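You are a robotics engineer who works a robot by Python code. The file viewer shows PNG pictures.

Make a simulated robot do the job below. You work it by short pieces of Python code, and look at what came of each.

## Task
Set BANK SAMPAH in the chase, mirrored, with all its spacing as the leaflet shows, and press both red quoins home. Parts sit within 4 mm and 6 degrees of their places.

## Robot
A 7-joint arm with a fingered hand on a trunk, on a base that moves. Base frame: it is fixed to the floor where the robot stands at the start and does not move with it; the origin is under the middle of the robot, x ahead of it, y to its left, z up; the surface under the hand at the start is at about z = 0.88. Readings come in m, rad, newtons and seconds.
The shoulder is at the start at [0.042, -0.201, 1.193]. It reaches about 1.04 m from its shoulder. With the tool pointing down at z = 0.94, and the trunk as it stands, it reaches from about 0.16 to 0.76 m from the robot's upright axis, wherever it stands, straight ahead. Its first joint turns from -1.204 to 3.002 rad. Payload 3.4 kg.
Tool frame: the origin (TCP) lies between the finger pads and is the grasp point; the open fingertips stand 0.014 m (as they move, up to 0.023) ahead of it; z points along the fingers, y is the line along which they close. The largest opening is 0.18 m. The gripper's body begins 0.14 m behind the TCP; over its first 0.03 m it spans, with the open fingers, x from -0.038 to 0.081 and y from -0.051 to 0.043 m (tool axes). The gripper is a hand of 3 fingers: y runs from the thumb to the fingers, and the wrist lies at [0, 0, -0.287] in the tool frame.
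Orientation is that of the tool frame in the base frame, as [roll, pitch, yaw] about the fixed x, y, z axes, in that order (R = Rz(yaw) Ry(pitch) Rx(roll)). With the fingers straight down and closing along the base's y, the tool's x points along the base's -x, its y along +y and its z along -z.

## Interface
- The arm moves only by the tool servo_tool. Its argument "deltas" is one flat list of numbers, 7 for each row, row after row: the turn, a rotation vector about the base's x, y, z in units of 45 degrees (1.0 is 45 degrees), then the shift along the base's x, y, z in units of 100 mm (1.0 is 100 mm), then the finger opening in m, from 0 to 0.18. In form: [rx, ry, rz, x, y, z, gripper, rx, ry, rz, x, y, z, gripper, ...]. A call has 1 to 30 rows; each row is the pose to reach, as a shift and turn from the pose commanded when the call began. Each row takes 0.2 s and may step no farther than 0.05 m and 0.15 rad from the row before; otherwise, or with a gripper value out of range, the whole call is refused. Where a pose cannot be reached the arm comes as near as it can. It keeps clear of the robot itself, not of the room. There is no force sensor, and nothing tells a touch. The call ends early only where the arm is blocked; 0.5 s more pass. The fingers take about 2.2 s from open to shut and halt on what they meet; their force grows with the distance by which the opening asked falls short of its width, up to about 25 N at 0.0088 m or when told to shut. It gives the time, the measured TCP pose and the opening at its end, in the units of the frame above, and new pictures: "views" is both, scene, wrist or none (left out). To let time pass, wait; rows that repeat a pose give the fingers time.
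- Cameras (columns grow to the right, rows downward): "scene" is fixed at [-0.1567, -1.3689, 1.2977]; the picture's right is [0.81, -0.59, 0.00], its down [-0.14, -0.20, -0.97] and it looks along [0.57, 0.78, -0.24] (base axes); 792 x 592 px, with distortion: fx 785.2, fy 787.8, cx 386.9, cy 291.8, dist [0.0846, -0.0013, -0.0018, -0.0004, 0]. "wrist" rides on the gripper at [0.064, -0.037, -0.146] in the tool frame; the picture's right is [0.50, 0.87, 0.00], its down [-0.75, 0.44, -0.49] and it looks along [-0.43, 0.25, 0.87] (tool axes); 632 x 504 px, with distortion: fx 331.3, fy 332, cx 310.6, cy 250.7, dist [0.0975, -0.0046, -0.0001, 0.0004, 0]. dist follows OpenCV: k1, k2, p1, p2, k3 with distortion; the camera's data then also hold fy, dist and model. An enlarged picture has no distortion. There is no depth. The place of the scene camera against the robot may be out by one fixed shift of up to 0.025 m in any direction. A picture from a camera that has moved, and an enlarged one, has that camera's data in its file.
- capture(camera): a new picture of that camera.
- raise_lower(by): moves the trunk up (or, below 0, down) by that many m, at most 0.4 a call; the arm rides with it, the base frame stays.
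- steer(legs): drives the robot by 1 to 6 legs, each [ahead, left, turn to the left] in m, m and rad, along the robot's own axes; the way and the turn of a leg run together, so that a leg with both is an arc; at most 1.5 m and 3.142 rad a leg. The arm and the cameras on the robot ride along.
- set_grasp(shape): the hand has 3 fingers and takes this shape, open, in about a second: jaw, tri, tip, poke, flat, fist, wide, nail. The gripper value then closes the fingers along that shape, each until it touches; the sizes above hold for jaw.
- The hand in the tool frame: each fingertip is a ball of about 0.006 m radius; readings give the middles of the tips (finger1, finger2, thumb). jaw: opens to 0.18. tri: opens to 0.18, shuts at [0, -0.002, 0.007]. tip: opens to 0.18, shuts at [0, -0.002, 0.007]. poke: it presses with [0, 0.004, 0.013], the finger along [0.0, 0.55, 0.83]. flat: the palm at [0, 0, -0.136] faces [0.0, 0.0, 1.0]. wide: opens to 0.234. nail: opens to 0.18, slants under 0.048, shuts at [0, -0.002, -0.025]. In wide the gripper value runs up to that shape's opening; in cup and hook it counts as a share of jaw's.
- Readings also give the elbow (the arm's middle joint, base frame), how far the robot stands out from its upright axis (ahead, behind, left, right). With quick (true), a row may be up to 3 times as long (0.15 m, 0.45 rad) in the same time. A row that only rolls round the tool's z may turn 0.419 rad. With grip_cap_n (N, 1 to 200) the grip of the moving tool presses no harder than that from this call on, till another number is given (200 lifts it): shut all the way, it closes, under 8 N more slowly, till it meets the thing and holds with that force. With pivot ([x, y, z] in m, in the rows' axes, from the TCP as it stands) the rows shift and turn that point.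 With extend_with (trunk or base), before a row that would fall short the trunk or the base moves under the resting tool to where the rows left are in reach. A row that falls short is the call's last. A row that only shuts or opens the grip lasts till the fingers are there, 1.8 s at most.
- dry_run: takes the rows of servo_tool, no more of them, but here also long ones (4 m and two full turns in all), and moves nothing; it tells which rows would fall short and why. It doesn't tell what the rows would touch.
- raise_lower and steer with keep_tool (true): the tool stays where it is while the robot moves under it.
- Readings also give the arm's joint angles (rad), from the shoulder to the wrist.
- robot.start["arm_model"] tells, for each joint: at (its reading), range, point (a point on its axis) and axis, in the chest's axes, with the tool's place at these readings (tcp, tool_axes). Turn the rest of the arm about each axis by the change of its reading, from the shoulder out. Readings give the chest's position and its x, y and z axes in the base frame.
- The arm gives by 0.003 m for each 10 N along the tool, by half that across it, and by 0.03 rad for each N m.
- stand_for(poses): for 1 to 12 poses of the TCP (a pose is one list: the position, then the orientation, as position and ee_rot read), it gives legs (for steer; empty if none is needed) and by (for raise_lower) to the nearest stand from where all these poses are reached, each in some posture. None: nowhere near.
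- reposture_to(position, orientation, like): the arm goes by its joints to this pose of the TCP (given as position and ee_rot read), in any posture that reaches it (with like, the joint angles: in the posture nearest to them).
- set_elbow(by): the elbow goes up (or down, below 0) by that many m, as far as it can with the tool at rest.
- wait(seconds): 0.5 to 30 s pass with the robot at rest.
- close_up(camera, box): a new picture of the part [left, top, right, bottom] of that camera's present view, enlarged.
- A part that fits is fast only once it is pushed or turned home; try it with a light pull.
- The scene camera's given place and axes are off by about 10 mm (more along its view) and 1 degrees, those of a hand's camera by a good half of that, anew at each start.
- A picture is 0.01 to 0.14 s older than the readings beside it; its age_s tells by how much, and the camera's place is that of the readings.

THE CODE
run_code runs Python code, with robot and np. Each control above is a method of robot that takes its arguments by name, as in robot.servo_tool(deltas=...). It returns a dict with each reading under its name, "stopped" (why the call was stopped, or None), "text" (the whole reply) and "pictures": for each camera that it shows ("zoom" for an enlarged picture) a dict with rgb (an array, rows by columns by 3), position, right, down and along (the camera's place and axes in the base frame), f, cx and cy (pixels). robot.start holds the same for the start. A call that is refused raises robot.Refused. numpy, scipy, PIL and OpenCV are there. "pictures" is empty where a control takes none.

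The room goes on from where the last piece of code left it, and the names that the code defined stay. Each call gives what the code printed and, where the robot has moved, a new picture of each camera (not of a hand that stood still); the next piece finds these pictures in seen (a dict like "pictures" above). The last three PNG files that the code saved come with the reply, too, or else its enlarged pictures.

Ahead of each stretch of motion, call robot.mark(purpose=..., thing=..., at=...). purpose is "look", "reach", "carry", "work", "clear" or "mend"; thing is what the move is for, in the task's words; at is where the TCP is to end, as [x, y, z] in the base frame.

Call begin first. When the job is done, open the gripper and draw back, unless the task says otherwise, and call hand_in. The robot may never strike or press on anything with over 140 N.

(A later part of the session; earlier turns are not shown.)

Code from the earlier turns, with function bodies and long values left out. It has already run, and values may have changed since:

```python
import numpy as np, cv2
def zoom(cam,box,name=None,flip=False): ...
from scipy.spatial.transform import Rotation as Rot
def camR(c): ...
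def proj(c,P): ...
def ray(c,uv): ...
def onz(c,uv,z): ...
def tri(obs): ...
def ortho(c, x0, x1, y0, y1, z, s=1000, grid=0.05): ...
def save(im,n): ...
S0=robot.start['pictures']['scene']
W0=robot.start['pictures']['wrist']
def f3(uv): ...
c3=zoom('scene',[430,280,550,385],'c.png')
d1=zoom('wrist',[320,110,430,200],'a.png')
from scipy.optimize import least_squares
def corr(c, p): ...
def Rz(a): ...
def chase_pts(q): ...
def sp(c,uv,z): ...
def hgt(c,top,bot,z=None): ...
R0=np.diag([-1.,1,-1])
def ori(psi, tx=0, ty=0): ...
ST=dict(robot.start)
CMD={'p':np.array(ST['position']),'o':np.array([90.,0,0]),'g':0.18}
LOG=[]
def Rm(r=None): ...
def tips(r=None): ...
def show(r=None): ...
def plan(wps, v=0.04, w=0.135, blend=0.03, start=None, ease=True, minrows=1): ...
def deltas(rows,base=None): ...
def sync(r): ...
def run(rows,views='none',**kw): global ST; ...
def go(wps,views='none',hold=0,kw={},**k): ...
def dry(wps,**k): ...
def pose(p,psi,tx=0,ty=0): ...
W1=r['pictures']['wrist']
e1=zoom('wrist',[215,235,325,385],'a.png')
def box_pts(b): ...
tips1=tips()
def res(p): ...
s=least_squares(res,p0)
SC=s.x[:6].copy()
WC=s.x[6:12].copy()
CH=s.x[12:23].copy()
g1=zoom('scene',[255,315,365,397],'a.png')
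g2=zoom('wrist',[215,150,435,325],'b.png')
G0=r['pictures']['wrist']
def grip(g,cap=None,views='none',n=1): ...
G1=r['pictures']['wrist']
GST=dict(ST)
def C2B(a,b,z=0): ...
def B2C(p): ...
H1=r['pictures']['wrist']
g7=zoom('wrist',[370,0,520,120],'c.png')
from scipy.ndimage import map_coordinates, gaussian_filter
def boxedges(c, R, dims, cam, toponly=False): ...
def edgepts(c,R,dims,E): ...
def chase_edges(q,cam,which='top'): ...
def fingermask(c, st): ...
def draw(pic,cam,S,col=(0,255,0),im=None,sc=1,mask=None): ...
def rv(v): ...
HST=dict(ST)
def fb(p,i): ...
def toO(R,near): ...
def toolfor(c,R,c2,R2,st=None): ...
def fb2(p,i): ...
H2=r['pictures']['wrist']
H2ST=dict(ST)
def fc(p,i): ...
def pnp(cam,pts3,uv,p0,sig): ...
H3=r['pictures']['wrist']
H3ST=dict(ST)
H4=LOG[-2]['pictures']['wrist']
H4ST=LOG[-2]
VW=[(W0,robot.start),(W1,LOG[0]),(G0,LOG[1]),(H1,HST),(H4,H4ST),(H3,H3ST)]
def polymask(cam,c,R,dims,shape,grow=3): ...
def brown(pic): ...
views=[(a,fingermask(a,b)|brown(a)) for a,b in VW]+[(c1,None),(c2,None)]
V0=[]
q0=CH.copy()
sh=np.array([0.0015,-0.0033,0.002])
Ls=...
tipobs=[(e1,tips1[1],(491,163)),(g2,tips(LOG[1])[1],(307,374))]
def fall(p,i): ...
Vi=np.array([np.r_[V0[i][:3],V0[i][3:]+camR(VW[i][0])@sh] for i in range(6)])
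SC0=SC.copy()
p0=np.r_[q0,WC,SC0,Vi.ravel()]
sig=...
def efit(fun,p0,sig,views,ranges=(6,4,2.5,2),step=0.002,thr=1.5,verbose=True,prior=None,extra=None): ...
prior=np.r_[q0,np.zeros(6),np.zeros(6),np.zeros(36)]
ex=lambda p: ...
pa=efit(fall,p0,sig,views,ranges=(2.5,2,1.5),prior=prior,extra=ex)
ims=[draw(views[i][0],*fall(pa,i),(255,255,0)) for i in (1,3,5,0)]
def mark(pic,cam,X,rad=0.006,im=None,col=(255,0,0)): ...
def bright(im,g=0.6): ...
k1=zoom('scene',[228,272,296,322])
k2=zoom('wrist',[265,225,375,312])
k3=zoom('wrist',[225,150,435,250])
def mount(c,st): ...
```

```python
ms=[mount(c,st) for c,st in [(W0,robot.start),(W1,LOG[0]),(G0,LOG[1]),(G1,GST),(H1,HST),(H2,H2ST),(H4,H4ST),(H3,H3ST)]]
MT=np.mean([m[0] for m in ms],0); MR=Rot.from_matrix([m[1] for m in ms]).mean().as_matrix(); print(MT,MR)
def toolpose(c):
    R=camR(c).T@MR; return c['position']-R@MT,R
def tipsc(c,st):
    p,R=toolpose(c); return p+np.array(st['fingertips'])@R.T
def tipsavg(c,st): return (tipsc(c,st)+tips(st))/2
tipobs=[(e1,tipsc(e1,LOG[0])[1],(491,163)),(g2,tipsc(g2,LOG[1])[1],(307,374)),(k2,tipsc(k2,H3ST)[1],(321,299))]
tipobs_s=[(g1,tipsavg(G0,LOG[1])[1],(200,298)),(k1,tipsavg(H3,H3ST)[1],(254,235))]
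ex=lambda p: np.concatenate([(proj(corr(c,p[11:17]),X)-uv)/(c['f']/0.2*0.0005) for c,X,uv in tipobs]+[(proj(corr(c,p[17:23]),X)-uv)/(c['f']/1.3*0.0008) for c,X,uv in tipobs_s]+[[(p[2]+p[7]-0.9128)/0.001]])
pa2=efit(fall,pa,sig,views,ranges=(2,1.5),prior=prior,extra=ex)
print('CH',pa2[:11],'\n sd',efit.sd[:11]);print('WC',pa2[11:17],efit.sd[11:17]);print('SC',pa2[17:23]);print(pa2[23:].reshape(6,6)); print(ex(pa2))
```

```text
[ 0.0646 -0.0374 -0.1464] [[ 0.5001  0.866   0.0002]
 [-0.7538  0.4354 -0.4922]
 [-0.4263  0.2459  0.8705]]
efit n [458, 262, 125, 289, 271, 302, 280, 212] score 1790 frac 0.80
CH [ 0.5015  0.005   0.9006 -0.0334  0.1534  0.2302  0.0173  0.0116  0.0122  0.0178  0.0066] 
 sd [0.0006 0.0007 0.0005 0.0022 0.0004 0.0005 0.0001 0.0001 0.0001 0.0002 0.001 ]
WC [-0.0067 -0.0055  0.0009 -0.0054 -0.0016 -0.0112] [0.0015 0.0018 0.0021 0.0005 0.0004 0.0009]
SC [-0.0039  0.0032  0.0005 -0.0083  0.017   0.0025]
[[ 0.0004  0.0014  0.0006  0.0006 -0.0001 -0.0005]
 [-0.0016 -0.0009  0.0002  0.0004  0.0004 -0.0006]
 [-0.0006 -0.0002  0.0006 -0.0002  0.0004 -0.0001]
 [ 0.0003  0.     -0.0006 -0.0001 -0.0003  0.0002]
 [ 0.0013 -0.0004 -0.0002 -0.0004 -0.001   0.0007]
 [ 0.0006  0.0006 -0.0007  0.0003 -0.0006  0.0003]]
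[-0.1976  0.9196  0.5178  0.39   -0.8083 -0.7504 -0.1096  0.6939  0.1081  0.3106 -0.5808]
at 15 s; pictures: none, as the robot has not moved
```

```python
CH=pa2[:11].copy(); WC=pa2[11:17].copy(); SC=pa2[17:23].copy(); zm=CH[2]-CH[10]; zb=CH[2]
Sc=corr(S0,SC)
def onplane(c,uv,n,d):
    D=ray(c,uv); n=np.array(n,float); t=(d-c['position']@n)/(D@n); return c['position']+D*t[:,None]
b=onz(Sc,[(279,272),(386,317)],zm+0.004); print('leaflet bottom',b)
ey=Rz(CH[3])[:,1]; exx=Rz(CH[3])[:,0]
print('top',onplane(Sc,[(334,148)],ey,b[0]@ey),onplane(Sc,[(458,160)],ey,b[1]@ey))
pb_=onz(Sc,[(451,424)],zm-0.012)[0]; print('press base corner',pb_)
print('on the press left plane',onplane(Sc,[(451,403),(476,365),(583,340),(523,350),(523,285),(503,258),(527,246)],ey,pb_@ey-0.0))
print('on the press left plane-3cm',onplane(Sc,[(476,365),(583,340),(523,350),(523,285),(503,258),(527,246)],ey,pb_@ey-0.03))
for xx in (0.52,0.56,0.6): print(xx,onplane(Sc,[(523,300),(503,258),(527,246),(655,390),(670,200),(563,190)],exx,xx))
print('leg',onplane(Sc,[(105,330),(125,590)],exx,0.29),onplane(Sc,[(105,330),(125,590)],exx,0.33))
print('bench corner',onz(Sc,[(68,273)],zm-0.012))
zoom('scene',[0,330,340,592],'a.png'); zoom('scene',[440,100,792,470],'b.png')
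save(ortho(corr(W1,WC),-0.3,0.6,-0.4,0.6,0.25,700),'c.png')
```

```text
leaflet bottom [[ 0.6303  0.1183  0.8981]
 [ 0.6121 -0.3011  0.8981]]
top [[0.7739 0.1135 1.1566]] [[ 0.7656 -0.3062  1.1603]]
press base corner [ 0.4313 -0.6851  0.8821]
on the press left plane [[ 0.4306 -0.6851  0.9098]
 [ 0.4692 -0.6863  0.9511]
 [ 0.66   -0.6927  0.9491]
 [ 0.5482 -0.689   0.9558]
 [ 0.5431 -0.6888  1.0427]
 [ 0.5075 -0.6876  1.0816]
 [ 0.5469 -0.6889  1.0921]]
on the press left plane-3cm [[ 0.442  -0.7155  0.9653]
 [ 0.6247 -0.7216  0.9633]
 [ 0.5176 -0.718   0.9697]
 [ 0.5128 -0.7178  1.0529]
 [ 0.4787 -0.7167  1.0901]
 [ 0.5164 -0.7179  1.1002]]
0.52 [[ 0.4957 -0.7352  1.0407]
 [ 0.497  -0.6982  1.0847]
 [ 0.4956 -0.7377  1.1057]
 [ 0.4894 -0.9244  0.9898]
 [ 0.4895 -0.9217  1.1787]
 [ 0.494  -0.7879  1.175 ]]
0.56 [[ 0.5371 -0.6958  1.0256]
 [ 0.5384 -0.6564  1.0725]
 [ 0.537  -0.6984  1.0947]
 [ 0.5303 -0.8968  0.9716]
 [ 0.5304 -0.8939  1.1723]
 [ 0.5352 -0.7517  1.1684]]
0.6 [[ 0.5784 -0.6563  1.0106]
 [ 0.5798 -0.6147  1.0602]
 [ 0.5783 -0.659   1.0838]
 [ 0.5713 -0.8692  0.9534]
 [ 0.5714 -0.8661  1.1659]
 [ 0.5764 -0.7155  1.1618]]
leg [[0.2992 0.2706 0.7894]
 [0.2996 0.2822 0.1678]] [[0.3446 0.4307 0.7413]
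 [0.345  0.4435 0.0589]]
bench corner [[0.2808 0.4418 0.8821]]
at 15 s; pictures: a.png, b.png, c.png
```

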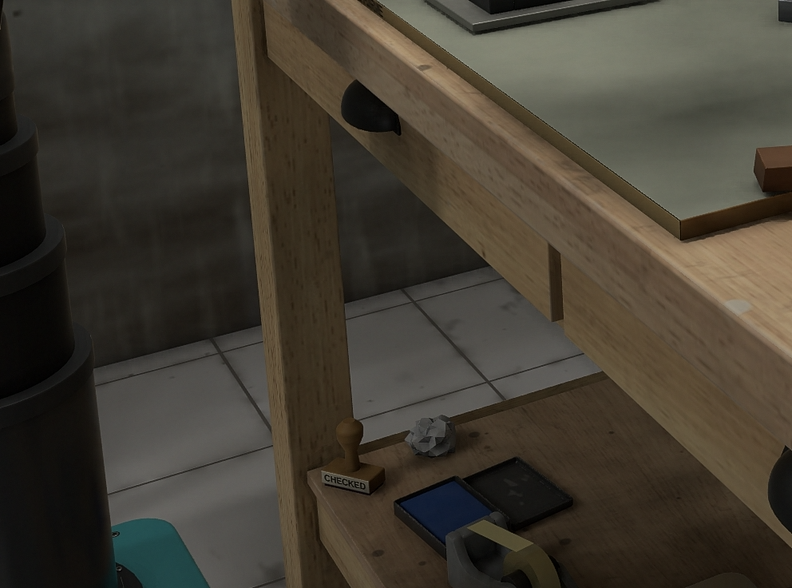

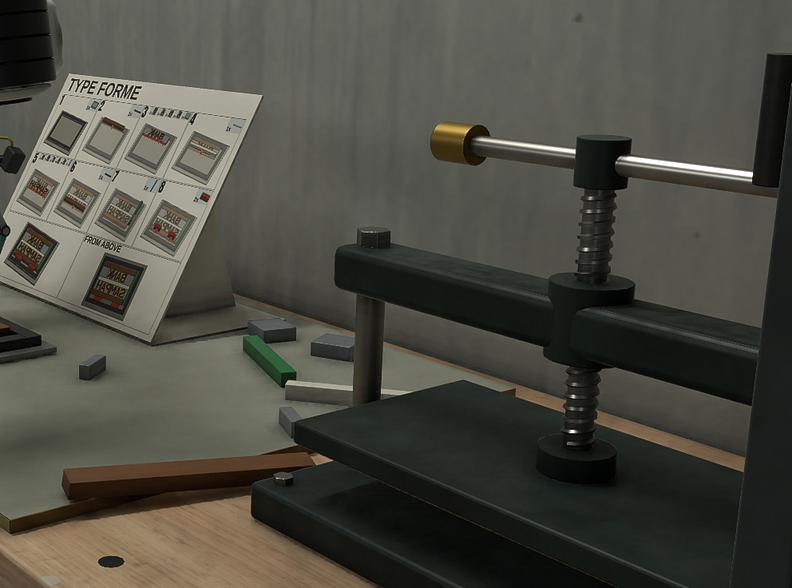

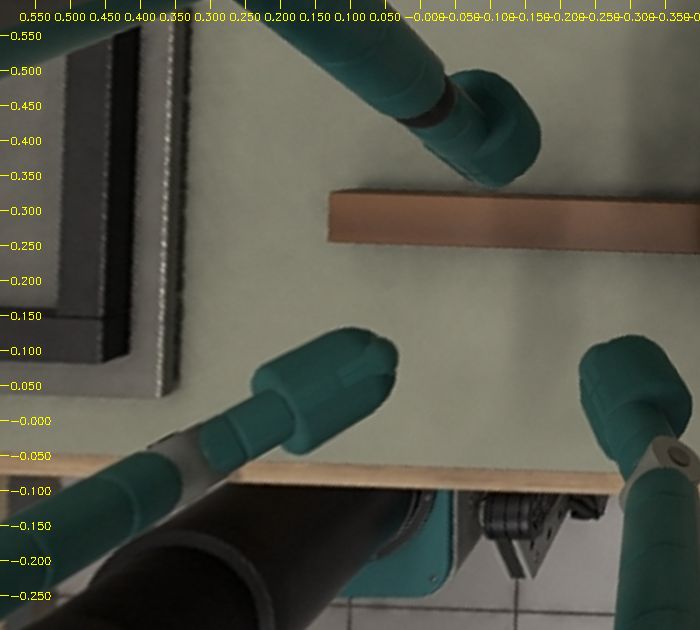

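```python
sync(ST)
for l in LOG: print(l['chest position'],l['chest axes'][0],l['trunk travel left (down, up)'],l['stands out'])
for p in [(0.745,-0.43,0.915),(0.765,-0.43,0.915),(0.80,-0.43,0.915),(0.85,-0.3,0.915),(0.565,0.255,0.915),(0.67,0.21,0.915),(0.51,0.32,0.915)]:
    rows=np.array([np.r_[0.5,-0.2,1.0,135,0,0,0.05],np.r_[p,90,0,0,0.05]])
    print(p,robot.dry_run(deltas=deltas(rows))['text'].split('fingertips')[0])
```

```text
[0.0227, -0.0063, 1.1942] [0.9973, 0.0004, -0.0734] [-0.3, 0.242] [0.45, 0.256, 0.237, 0.661]
[0.0226, -0.0064, 1.1942] [0.9973, 0.0004, -0.0734] [-0.3, 0.242] [0.449, 0.256, 0.237, 0.662]
[0.0226, -0.0064, 1.1942] [0.9973, 0.0004, -0.0734] [-0.3, 0.242] [0.444, 0.256, 0.237, 0.662]
[0.0267, -0.0033, 1.1892] [0.9968, 0.0004, -0.0794] [-0.3, 0.242] [0.589, 0.255, 0.237, 0.504]
[0.0235, -0.0045, 1.1902] [0.997, 0.0003, -0.0774] [-0.296, 0.247] [0.578, 0.255, 0.237, 0.518]
[0.0265, -0.0044, 1.1879] [0.9968, 0.0003, -0.0796] [-0.296, 0.247] [0.586, 0.255, 0.237, 0.513]
[0.0264, -0.0045, 1.188] [0.9968, 0.0003, -0.0794] [-0.296, 0.247] [0.586, 0.255, 0.237, 0.514]
(0.745, -0.43, 0.915) every row is in reach

(0.765, -0.43, 0.915) would fall short: row 2 (row 2: joint 4 at its end (1 is at the shoulder); short by 0.012 m and 0.017 rad; another posture of the arm reaches the last pose; with extend_with the robot looks for a place from which the rows are in reach)

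(0.8, -0.43, 0.915) would fall short: row 2 (row 2: joint 4 at its end (1 is at the shoulder); short by 0.048 m and 0.105 rad; the last pose is in reach with the trunk moved by -0.15 m; with extend_with the robot looks for a place from which the rows are in reach)

(0.85, -0.3, 0.915) would fall short: row 2 (row 2: joint 4 at its end (1 is at the shoulder); short by 0.071 m and 0.157 rad; the last pose is in reach with the trunk moved by -0.25 m; with extend_with the robot looks for a place from which the rows are in reach)

(0.565, 0.255, 0.915) every row is in reach

(0.67, 0.21, 0.915) would fall short: row 2 (row 2: joint 2 at its end (1 is at the shoulder); short by 0.008 m and 0.017 rad; another posture of the arm reaches the last pose; with extend_with the robot looks for a place from which the rows are in reach)

(0.51, 0.32, 0.915) would fall short: row 2 (row 2: joint 2 at its end (1 is at the shoulder); short by 0.004 m and 0.0 rad; another posture of the arm reaches the last pose; with extend_with the robot looks for a place from which the rows are in reach)
at 15 s; pictures: scene, wrist
```

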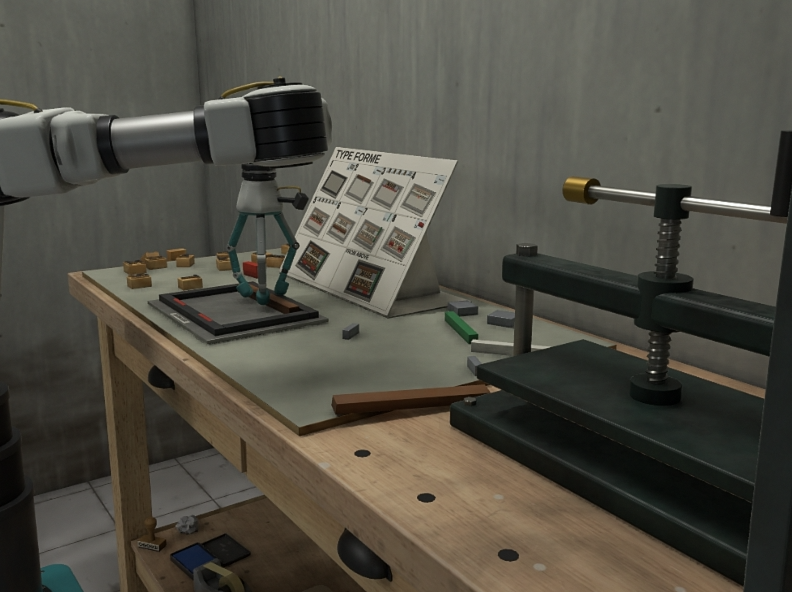

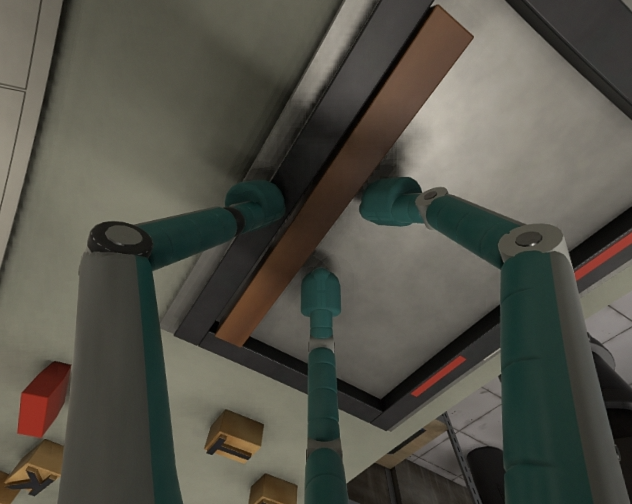

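```python
save(np.concatenate([bright(ortho(corr(W1,WC),-1.2,0.6,-0.8,1.6,0.0,300,0.2)),bright(ortho(corr(H1,WC),-1.2,0.6,-0.8,1.6,0.0,300,0.2))],0),'a.png')
k=zoom('wrist',[330,290,632,504]); save(bright(k['rgb']),'b.png')
print(ray(corr(H1,WC),[(425,435)]),H1['position'],ray(corr(W1,WC),[(348,455),(270,450)]),W1['position'])
print(tri([(corr(H1,WC),(425,435)),(corr(W1,WC),(348,452))]))
```

```text
[[-0.621   0.5952 -0.51  ]] [ 0.5165 -0.1632  1.0916] [[-0.4847  0.7256 -0.4884]
 [-0.3092  0.8118 -0.4954]] [ 0.4049 -0.4887  1.1463]
(array([-0.3978,  0.7176,  0.3357]), [np.float64(0.006239781005600144), np.float64(0.006239781005599673)])
at 15 s; pictures: a.png, b.png
```

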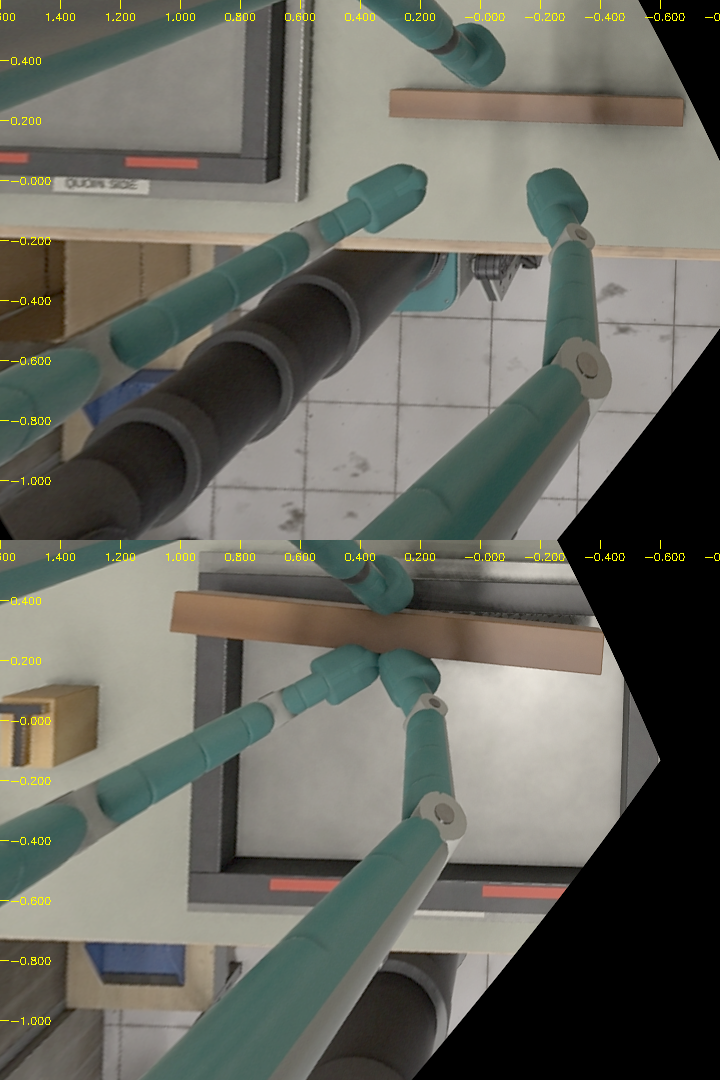

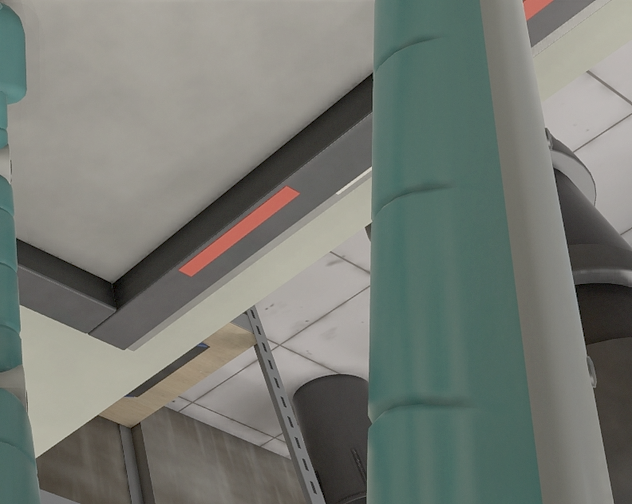

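```python
def steer(legs,**k):
    global ST
    r=robot.steer(legs=legs,**k); ST=r; LOG.append(r); sync(r); CMD['o']=toO(Rm(r),CMD['o'][0])
    if r['stopped']: print('STOPPED',r['text'])
    return r
def cap():
    return robot.capture(camera='wrist')['pictures']['wrist']
robot.mark(purpose='reach',thing='wide grey spacer',at=[0.76,-0.44,0.912])
sync(ST)
r=go([([0.478,-0.103,0.975],[180,0,0],0.05),([0.56,-0.29,1.02],125,0.068)],blend=0.04)
r=steer([[0,-0.15,0]])
show()
W2=cap(); W2ST=dict(ST)
save(ortho(corr(W2,WC),0.45,0.95,-0.7,0.0,zm+0.015,1400),'a.png')
```

```text
t 19.2 p [ 0.5567 -0.4406  1.0195] psi 125.0 z [ 0.004  0.001 -1.   ] g 0.0678 stop None
  tips [[0.0338, 0.02, 0.0072], [-0.0343, 0.0196, 0.007], [0.0001, -0.0398, 0.0069]] 
  q [1.972, 0.972, -1.726, 1.538, -1.398, 1.689, 1.52] elbow [0.2719, -0.6514, 1.2632] base [-0.0003, -0.1533, -0.001] chest [0.0271, -0.1579, 1.1906]
at 19 s; pictures: scene, wrist, a.png
```

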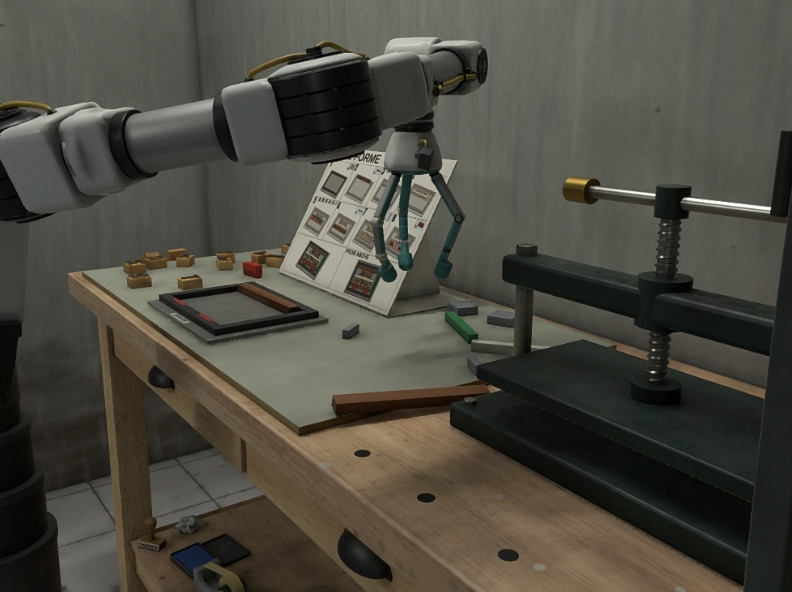

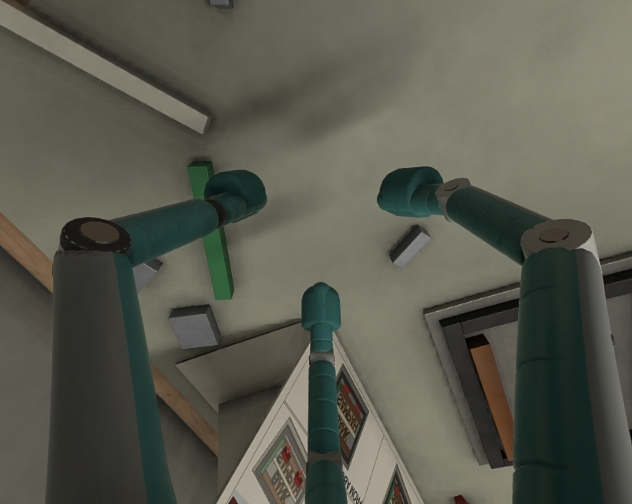

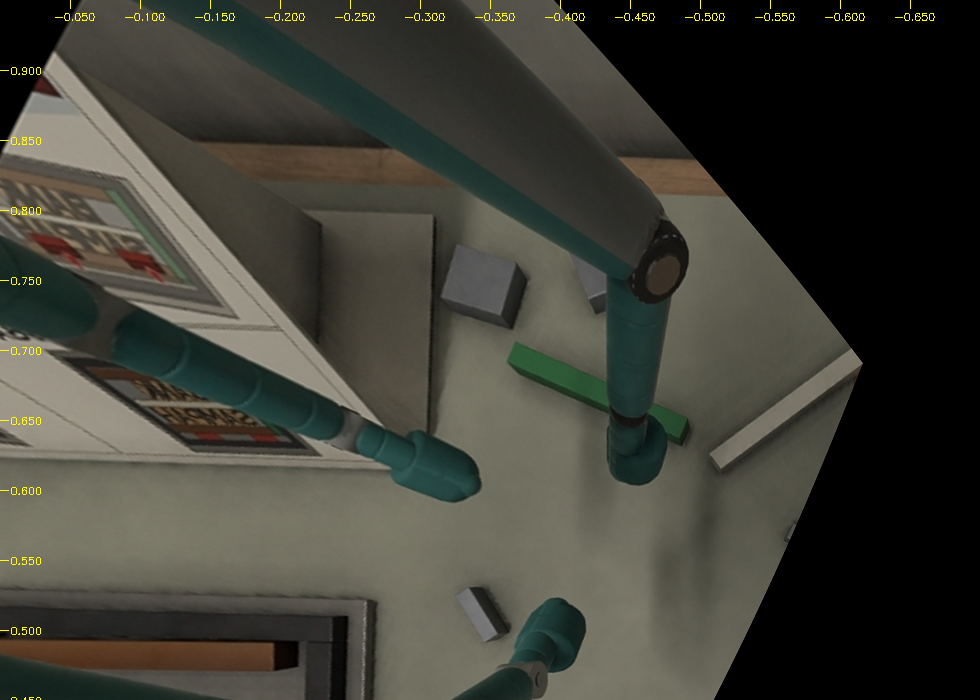

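```python
def ccam(c): return corr(c,SC if c['position'][1]<-1.2 else WC)
def zoomat(cam,X,half=0.04,name=None,base=None):
    base=base or (S0 if cam=='scene' else cap())
    cc=ccam(base); uv=proj(cc,X); d=(np.array(X)-cc['position'])@cc['along']; h=max(cc['f']*half/d*1.15,44 if cam=='wrist' else 50)
    Hh,Ww=base['rgb'].shape[:2]; w=h*Ww/Hh
    if h>Hh/2-2: return base
    u=np.clip(uv[0],w,Ww-w); v=np.clip(uv[1],h,Hh-h)
    return zoom(cam,[u-w,v-h,u+w,v+h],name)
def fitbox(views,c0,yaw0,dims,z0=None,sd=(0.005,0.1),sz=0.0006,sdim=1e-5,stilt=1e-4,R0_=None,starts=0.003,ranges=(5,3,2,1.5),name='a.png',toponly=False,shift=0.0008,quiet=False):
    z0=zm if z0 is None else z0; dims=np.array(dims,float); Rb=np.eye(3) if R0_ is None else R0_
    c=np.array([c0[0],c0[1],z0+dims[2]/2 if len(c0)==2 else c0[2]])
    cams=[ccam(v[0]) for v in views]; n=len(views)
    getR=lambda p: rv([p[4],p[5],0])@Rz(p[3])@Rb
    p0=np.r_[c,yaw0,0,0,dims,np.zeros(3*(n-1))]
    Es=[boxedges(c,getR(p0),dims,cm['position'],toponly) for cm in cams]
    def fun(p,i):
        cc=p[:3]+[0,0,(p[8]-dims[2])/2]+(0 if i==0 else p[6+3*i:9+3*i])
        return cams[i],edgepts(cc,getR(p),p[6:9],Es[i])
    sig=np.r_[sd[0],sd[0],sz,sd[1],stilt,stilt,np.ones(3)*sdim,np.concatenate([np.ones(3)*(1e-5 if np.allclose(cams[i]['position'],cams[0]['position']) else shift*(2 if cams[i]['position'][1]<-1.2 else 1)) for i in range(1,n)]+[[]])]
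    best=None
    for dx,dy in ([(0,0),(1,0),(-1,0),(0,1),(0,-1)] if starts else [(0,0)]):
        q=p0.copy(); q[0]+=dx*starts; q[1]+=dy*starts
        p=efit(fun,q,sig,views,ranges=ranges,step=0.0015,verbose=False,prior=p0)
        if best is None or efit.score>best[0]: best=(efit.score,efit.frac,p,efit.sd)
    p=best[2]
    if not quiet: print('fit c',p[:3],'yaw %.1f'%np.degrees(p[3]),'tilt',np.degrees(p[4:6]).round(1),'dims',p[6:9],'frac %.2f'%best[1],'moved',(p[:3]-c).round(4),'shifts',p[9:])
    ims=[]
    for i,v in enumerate(views):
        cm,S=fun(p,i); uv=proj(cm,S.reshape(-1,3)); lo=uv.min(0); hi=uv.max(0); Hh,Ww=v[0]['rgb'].shape[:2]
        ce=(lo+hi)/2; h=max((hi-lo).max()*0.65,20); sc=300/(2*h)
        A=np.array([[sc,0,150-ce[0]*sc],[0,sc,150-ce[1]*sc]]); im=cv2.warpAffine(bright(v[0]['rgb'],0.75),A,(300,300),flags=cv2.INTER_CUBIC if sc>1 else cv2.INTER_AREA)
        for a,b in S:
            q=proj(cm,a+(b-a)*np.linspace(0,1,8)[:,None])*sc+A[:,2]
            cv2.polylines(im,[(np.clip(q,-1e4,1e4)*16).astype(np.int32)],False,(255,0,255),1,cv2.LINE_AA,4)
        ims.append(im)
    fitbox.im=np.concatenate(ims,1)
    if name: save(fitbox.im,name)
    return dict(c=p[:3]+[0,0,(p[8]-dims[2])/2],yaw=p[3],R=getR(p),dims=p[6:9],frac=best[1])
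def wview(X,half=0.04):
    z=zoomat('wrist',X,half); return (z,fingermask(z,ST))
def sview(X,half=0.04): return (zoomat('scene',X,half),None)
WSP=(0.040,0.0437,0.015)
X=np.array([0.749,-0.341,0.9]); a=fitbox([wview(X),sview(X)],X[:2],np.radians(-17),WSP,sdim=0.002); i1=fitbox.im
P=sp(c3,[(381,198),(517,218),(436,168)],zm+0.015); X=(P[1]+P[2])/2; print(P)
b=fitbox([sview(X),wview(X)],X[:2],np.radians(24),WSP,sdim=0.001); i2=fitbox.im
X=np.array([0.506,-0.344,0.9]); c=fitbox([wview(X),sview(X)],X[:2],np.radians(31),(0.04,0.0105,0.015),sdim=0.002); i3=fitbox.im
X=np.array([0.668,-0.427,0.9]); d=fitbox([wview(X,0.08),sview(X,0.07)],X[:2],np.radians(66),(0.134,0.016,0.015),sdim=0.002); i4=fitbox.im
save(np.r_[np.concatenate([i1,i2],1),np.concatenate([i3,i4],1)],'a.png')
PARTS=dict(wsp1=a,wsp2=b,nsp1=c,green=d)
```

```text
fit c [ 0.7503 -0.3416  0.9014] yaw -17.0 tilt [ 0. -0.] dims [0.0401 0.0447 0.0157] frac 0.80 moved [ 0.0013 -0.0006 -0.0002] shifts [ 0.0016 -0.002  -0.0015]
[[ 0.7352 -0.4253  0.9091]
 [ 0.7532 -0.4652  0.9091]
 [ 0.7724 -0.4106  0.9091]]
fit c [ 0.7615 -0.4384  0.9015] yaw 23.3 tilt [ 0. -0.] dims [0.0403 0.0438 0.0153] frac 0.67 moved [-0.0013 -0.0005 -0.    ] shifts [0. 0. 0.]
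fit c [ 0.5102 -0.3415  0.9014] yaw 31.6 tilt [-0. -0.] dims [0.0413 0.011  0.0172] frac 0.81 moved [ 0.0042  0.0025 -0.0002] shifts [ 0.0004 -0.0011 -0.0022]
fit c [ 0.6716 -0.4261  0.9015] yaw 66.0 tilt [ 0. -0.] dims [0.1346 0.0158 0.0155] frac 0.92 moved [ 0.0036  0.0009 -0.0001] shifts [ 0.0012 -0.0016 -0.0012]
at 19 s; pictures: a.png
```

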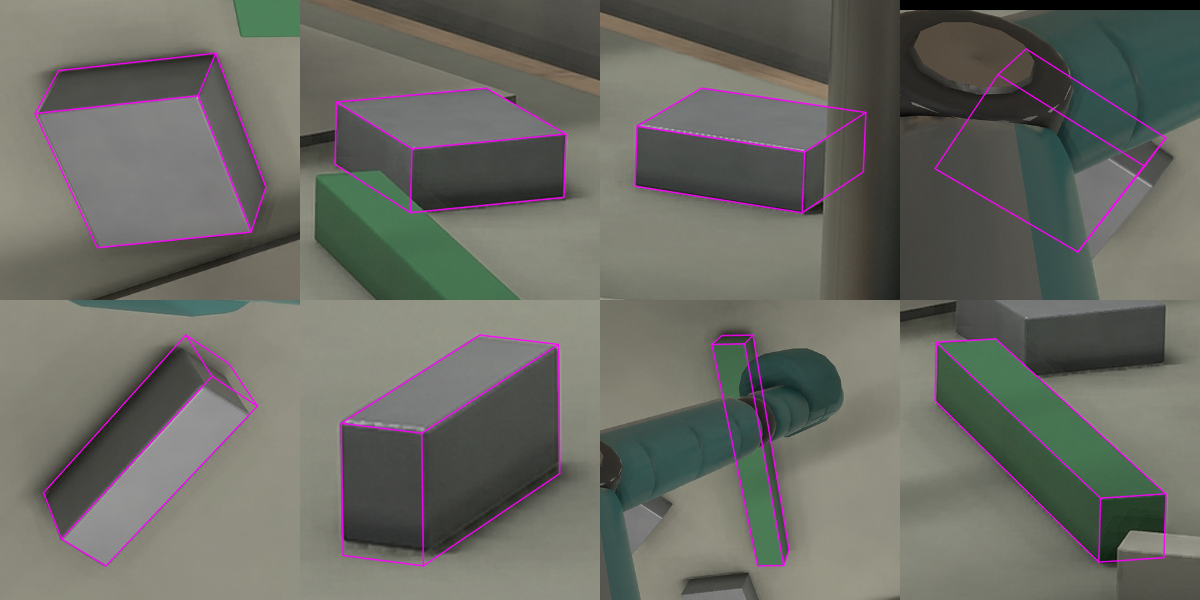

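```python
sync(ST)
wp=[([0.70,-0.445,0.985],115,None),([0.760,-0.443,0.955],113.3,0.066)]
dry(wp+[([0.760,-0.443,0.912],113.3,0.066)])
r=go(wp,views='both'); show()
X=np.array([0.760,-0.442,0.9])
a=fitbox([wview(X),sview(X)],X[:2],np.radians(23.3),(0.04,0.0443,0.0153),sdim=0.001)
```

```text
every row is in reach
fingertips at the last pose, as now bent (base frame): [[0.722, -0.439, 0.905], [0.785, -0.412, 0.905], [0.777, -0.481, 0.905]]
t 22.0 p [ 0.7611 -0.4443  0.9568] psi 113.2 z [-0.004 -0.001 -1.   ] g 0.0664 stop None
  tips [[0.034, 0.0201, 0.0082], [-0.0343, 0.0196, 0.007], [-0.0005, -0.0384, 0.0066]] 
  q [1.766, 0.429, -1.737, 0.461, -1.424, 1.616, 1.192] elbow [0.4038, -0.4834, 1.2245] base [-0.0012, -0.1521, 0.005] chest [0.0269, -0.1559, 1.1903]
fit c [ 0.7624 -0.4362  0.9017] yaw 22.1 tilt [-0. -0.] dims [0.0401 0.0444 0.0155] frac 0.60 moved [ 0.0024  0.0058 -0.    ] shifts [ 0.0007 -0.001  -0.0007]
at 22 s; pictures: scene, wrist, a.png
```

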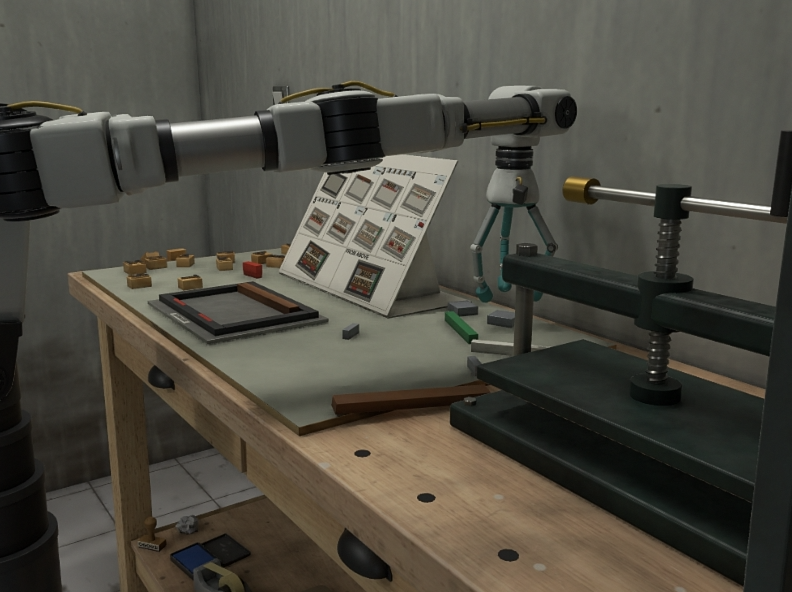

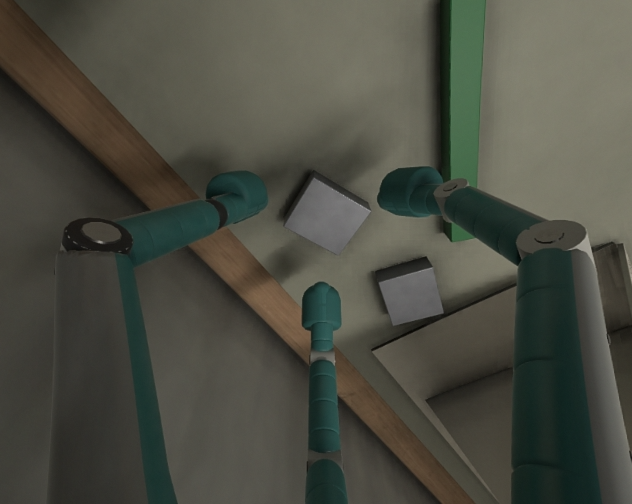

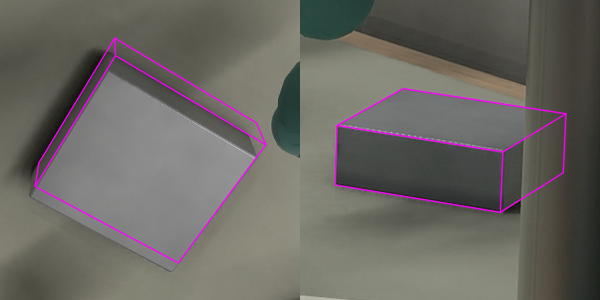

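```python
def coarse(view,c,yaw,dims,rng=0.010,dyaw=6,Rb=np.eye(3),toponly=False,stp=0.0008):
    pic,mask=view; cam=ccam(pic); d=(c-cam['position'])@cam['along']; sg=max(0.8,cam['f']/d*0.0005)
    g=gaussian_filter(np.sqrt(pic['rgb'].astype(np.float32)+4)*16,(sg,sg,0)); gy,gx=np.gradient(g,axis=(0,1)); gx*=sg; gy*=sg
    Hh,Ww=g.shape[:2]; o=np.arange(-rng,rng+1e-6,stp); O=np.array([(a,b,0) for a in o for b in o]); best=(-1,)
    for y in yaw+np.radians(np.arange(-dyaw,dyaw+0.1,2 if max(dims)<0.08 else 0.5)):
        R=Rz(y)@Rb; S=edgepts(c,R,dims,boxedges(c,R,dims,cam['position'],toponly)); X=[];D=[]
        for a,b in S:
            n=int(np.clip(np.linalg.norm(b-a)/0.003,3,25))
            for t in np.linspace(0.08,0.92,n): X.append(a+(b-a)*t); D.append((b-a)/np.linalg.norm(b-a))
        X=np.array(X); t=proj(cam,X+1e-4*np.array(D))-proj(cam,X); t/=np.linalg.norm(t,axis=1,keepdims=True)+1e-12
        uv=proj(cam,X[None]+O[:,None]); u=np.round(uv[...,0]).astype(int); v=np.round(uv[...,1]).astype(int)
        ok=(u>=0)&(u<Ww)&(v>=0)&(v<Hh); u=np.clip(u,0,Ww-1); v=np.clip(v,0,Hh-1)
        m=np.linalg.norm(-gx[v,u]*t[None,:,1,None]+gy[v,u]*t[None,:,0,None],axis=-1); m=np.tanh(m/5)
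        if mask is not None: ok&=~mask[v,u]
        sc=np.where(ok,m,0.25).mean(1); j=sc.argmax()
        if sc[j]>best[0]: best=(sc[j],c+O[j],y)
    return best
def locate(c0,yaw0,dims,z0=None,rng=0.010,dyaw=6,view=None,half=None,Rb=np.eye(3),**k):
    z0=zm if z0 is None else z0; c=np.array([c0[0],c0[1],z0+dims[2]/2 if len(c0)==2 else c0[2]])
    view=view or wview(c,half or max(dims)*0.6+0.015)
    sc,c1_,y=coarse(view,c,yaw0,dims,rng,dyaw,Rb,k.get('toponly',False))
    if not k.get('quiet'): print('coarse %.2f'%sc,(c1_-c).round(4),end=' ')
    return fitbox([view],c1_,y,dims,starts=0,ranges=(2.5,2,1.5),R0_=Rb,**k)
a=locate(X[:2],np.radians(23),(0.04,0.0443,0.0153),sdim=0.001); i1=fitbox.im
b=locate(PARTS['wsp1']['c'][:2],np.radians(-17),(0.04,0.0443,0.0153),sdim=0.001); i2=fitbox.im
save(np.concatenate([i1,i2],1),'a.png'); print(toolpose(cap())[0],ST['position'])
```

```text
coarse 0.95 [0.0052 0.0076 0.    ] fit c [ 0.7655 -0.435   0.9017] yaw 21.9 tilt [-0.  0.] dims [0.0392 0.0442 0.016 ] frac 0.81 moved [ 0.0003 -0.0006 -0.    ] shifts []
coarse 0.96 [ 0.002  -0.0012  0.    ] fit c [ 0.7526 -0.3434  0.9017] yaw -16.7 tilt [-0.  0.] dims [0.0398 0.0445 0.0165] frac 0.89 moved [ 0.0003 -0.0006  0.    ] shifts []
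[ 0.7627 -0.4453  0.9573] [0.7611, -0.4443, 0.9568]
at 22 s; pictures: a.png
```

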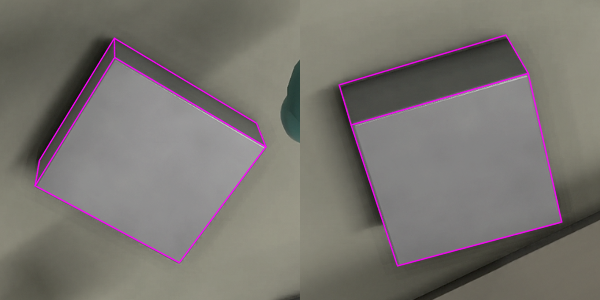

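```python
def syncc(c=None):
    c=c or cap(); p,R=toolpose(c); CMD['p']=p; CMD['R']=R; return p,R
def tooly(psi): return np.array([np.cos(np.radians(psi)),np.sin(np.radians(psi)),0])
syncc()
psi=np.degrees(a['yaw'])+90; p=a['c']-0.002*tooly(psi); p[2]=zm+0.0177
r=go([(p+[0,0,0.02],psi,None),(p,psi,None)],v=0.02,blend=0.01)
r=grip(0,8,'both'); show()
b=locate(a['c'][:2],a['yaw'],a['dims'],rng=0.005)
p,R=toolpose(cap()); print('in tool',(b['c']-p)@R)
```

```text
t 24.9 p [ 0.7659 -0.4339  0.9102] psi 112.2 z [ 0.003  0.004 -1.   ] g 0.0415 stop None
  tips [[0.0255, 0.0128, 0.0074], [-0.023, 0.0122, 0.0072], [0.0001, -0.0226, 0.0065]] 
  q [1.7, 0.422, -1.731, 0.469, -1.426, 1.545, 1.227] elbow [0.4064, -0.4801, 1.2049] base [-0.0012, -0.1521, 0.005] chest [0.027, -0.1558, 1.1903]
coarse 0.56 [-0.001   0.0014  0.    ] fit c [ 0.765  -0.4328  0.9015] yaw 22.6 tilt [-0.  0.] dims [0.0392 0.0442 0.016 ] frac 0.66 moved [ 0.0005  0.0008 -0.0006] shifts []
in tool [0.0006 0.002  0.0073]
at 25 s; pictures: scene, wrist, a.png
```

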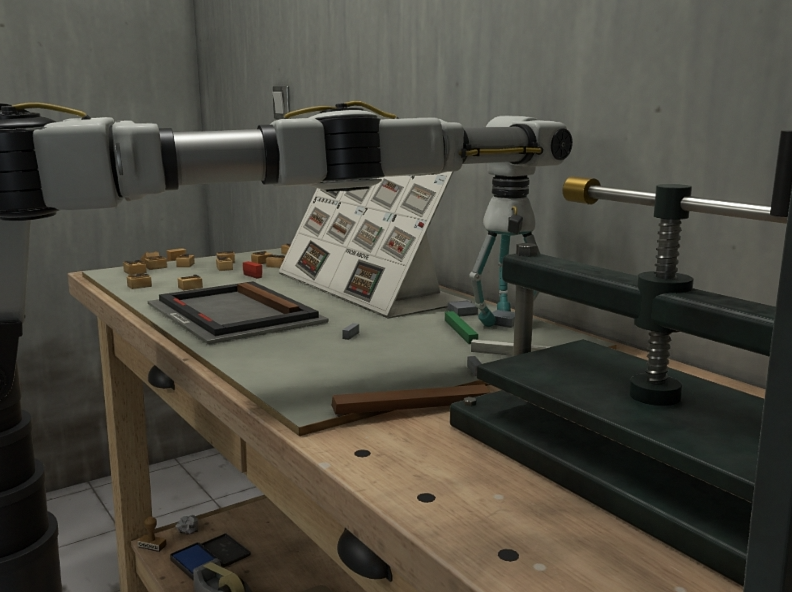

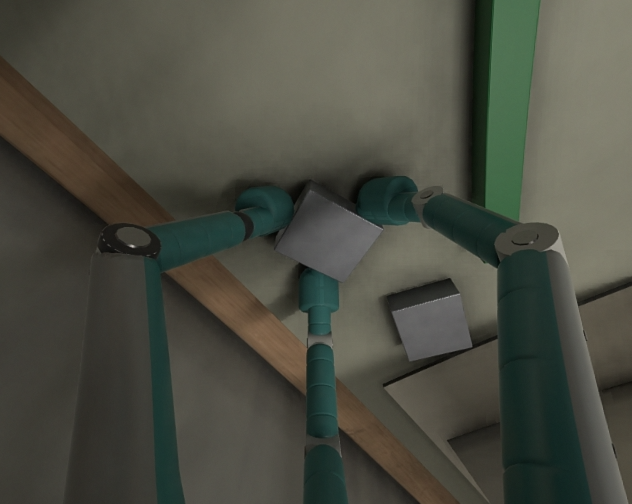

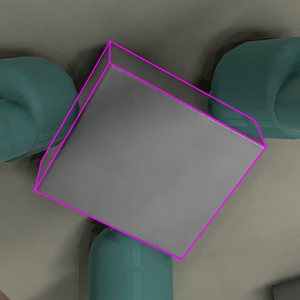

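```python
PSI=90+np.degrees(CH[3])
tg=C2B(-0.0585,-0.0262); print(tg,PSI)
robot.mark(purpose='carry',thing='wide grey spacer',at=[float(tg[0]),float(tg[1]),0.916])
syncc()
r=go([([0.762,-0.436,0.955],None,None),([0.60,-0.43,0.965],100,None),([tg[0],tg[1]-0.355,0.955],PSI,None)],blend=[0.025,0.08])
show()
r=steer([[0,0.352,-0.005]]); show()
```

```text
[ 0.4422 -0.0192  0.9006] 88.0854200293812
t 28.6 p [ 0.4411 -0.3751  0.9555] psi 88.2 z [-0.004 -0.    -1.   ] g 0.0401 stop None
  tips [[0.0244, 0.0138, 0.0074], [-0.0228, 0.0131, 0.007], [0.0001, -0.0226, 0.0065]] 
  q [1.958, 1.065, -1.773, 2.0, -1.41, 1.574, 2.52] elbow [0.2501, -0.6742, 1.2425] base [-0.0012, -0.1521, 0.005] chest [0.0271, -0.1573, 1.1827]
t 31.1 p [ 0.4407 -0.0315  0.9545] psi 88.1 z [-0.006  0.004 -1.   ] g 0.0417 stop None
  tips [[0.0244, 0.0138, 0.0074], [-0.0228, 0.0131, 0.007], [0.0001, -0.0226, 0.0065]] 
  q [1.957, 1.075, -1.775, 1.998, -1.412, 1.573, 2.508] elbow [0.2469, -0.325, 1.2392] base [0.0018, 0.1983, -0.005] chest [0.0289, 0.193, 1.1837]
at 31 s; pictures: scene, wrist
```

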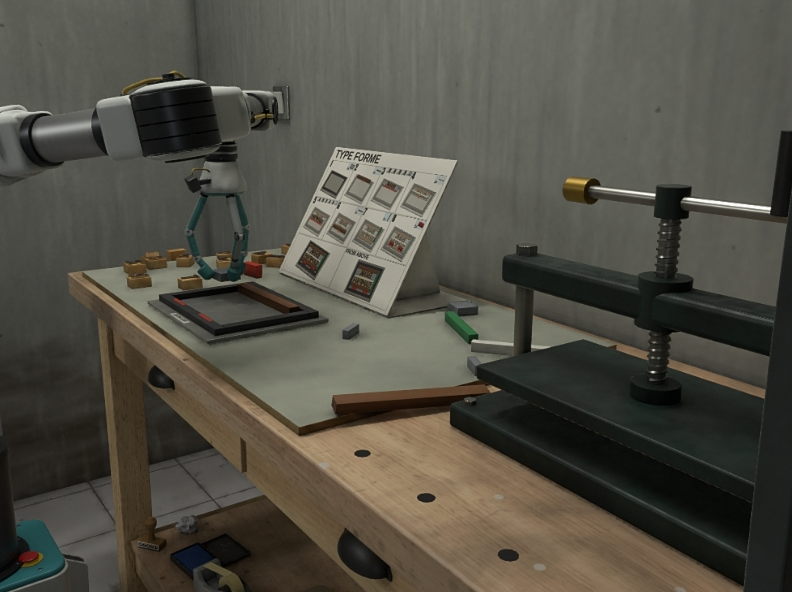

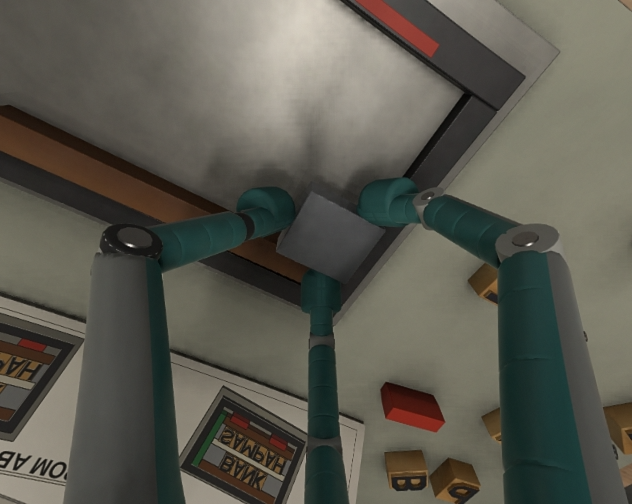

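```python
CH0=CH.copy()
def locchase(pic,mask,rng=0.008):
    global CH
    cam=ccam(pic); L=chase_edges(CH0,cam['position'],'all')
    def fun(p,i):
        q=CH0.copy(); q[:4]=p[:4]; P=chase_pts(q); return corr(pic,WC+np.r_[p[4:7],0,0,0]),np.array([(P[u],P[v]) for u,v in L])
    p0=np.r_[CH0[:4],0,0,0]; S=fun(p0,0)[1]
    g=gaussian_filter(np.sqrt(pic['rgb'].astype(np.float32)+4)*16,(1,1,0)); gy,gx=np.gradient(g,axis=(0,1)); Hh,Ww=g.shape[:2]
    X=np.concatenate([a+(b-a)*np.linspace(.02,.98,40)[:,None] for a,b in S]); D=np.repeat(S[:,1]-S[:,0],40,0)
    t=proj(cam,X+1e-3*D)-proj(cam,X); t/=np.linalg.norm(t,axis=1,keepdims=True)+1e-12
    o=np.arange(-rng,rng+1e-6,0.0007); O=np.array([(a,b,z) for a in o for b in o for z in(-.0015,0,.0015)])
    uv=proj(cam,X[None]+O[:,None]); u=np.round(uv[...,0]).astype(int); v=np.round(uv[...,1]).astype(int)
    ok=(u>=0)&(u<Ww)&(v>=0)&(v<Hh); u=np.clip(u,0,Ww-1); v=np.clip(v,0,Hh-1); ok&=~mask[v,u]
    m=np.tanh(np.linalg.norm(-gx[v,u]*t[None,:,1,None]+gy[v,u]*t[None,:,0,None],axis=-1)/5)
    sc=np.where(ok,m,0.3).mean(1); q=p0.copy(); q[:3]+=O[sc.argmax()]
    p=efit(fun,q,[.005,.005,.0012,.008,.001,.001,.001],[(pic,mask)],ranges=(2.5,2,1.5),verbose=False,prior=p0)
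    CH=CH0.copy(); CH[:4]=p[:4]
    print('chase off',(p[:3]-CH0[:3]).round(4),'yaw %.2f'%np.degrees(p[3]-CH0[3]),'frac %.2f'%efit.frac,'sd',efit.sd[:3].round(4))
    locchase.im=draw(pic,*fun(p,0),(255,255,0),bright(pic['rgb'],0.75))
    return p
INCH={}  # name: (a,b,yaw,dims) in chase coordinates
def partmask(pic,held=None,skip=None):
    m=fingermask(pic,ST); cam=ccam(pic)
    for k,(a_,b_,y_,d_) in INCH.items():
        if k!=skip: m|=polymask(cam,C2B(a_,b_,d_[2]/2),Rz(CH[3]+y_),d_,m.shape,2)
    if held is not None: m|=polymask(cam,held['c'],held['R'],held['dims'],m.shape,3)
    return m
BAR=(0.02,0.21,0.0157); WSP=(0.04,0.0443,0.0157)
INCH['bar1']=(-0.0125,-0.107,0,BAR)
def locheld(ct,dims,Rt=None,rng=0.004,tilts=(-12,-6,0,6,12),toponly=False,view=None,**k):
    # ct: expected centre in tool frame; Rt: expected axes in tool frame
    pic=cap(); p,R=toolpose(pic); Rt=R0.copy() if Rt is None else Rt
    c=p+R@np.array(ct); Rb=R@Rt; view=view or wview(c,max(dims)*0.6+0.012); best=None
    for t in tilts:
        Rq=Rb@Rot.from_euler('x',t,degrees=True).as_matrix()
        sc,c1_,y=coarse(view,c,0,dims,rng,6,Rq,toponly)
        if best is None or sc>best[0]: best=(sc,c1_,y,Rq)
    h=fitbox([view],best[1],best[2],dims,starts=0,ranges=(2.5,2,1.5),R0_=best[3],stilt=0.08,sz=0.001,quiet=True,toponly=toponly,**k)
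    h['ct']=(h['c']-p)@R; h['Rt']=R.T@h['R']
    print('held coarse %.2f frac %.2f'%(best[0],h['frac']),'in tool',h['ct'],'euler(base)',Rot.from_matrix(h['R']).as_euler('xyz',degrees=True).round(1))
    return h
h=locheld([0.0006,0.004,0.0075],WSP); i1=fitbox.im
pic=cap(); locchase(pic,partmask(pic,h))
save(np.concatenate([locchase.im,cv2.resize(i1,(504,504))],1),'a.png')
k=zoomat('scene',h['c'],0.05,'b.png')
```

```text
held coarse 0.56 frac 0.71 in tool [-0.      0.0039  0.0077] euler(base) [ 1.2  1.1 -1.3]
chase off [ 0.0006 -0.0025 -0.0006] yaw -0.05 frac 0.82 sd [0.0003 0.0004 0.0003]
at 31 s; pictures: a.png, b.png
```

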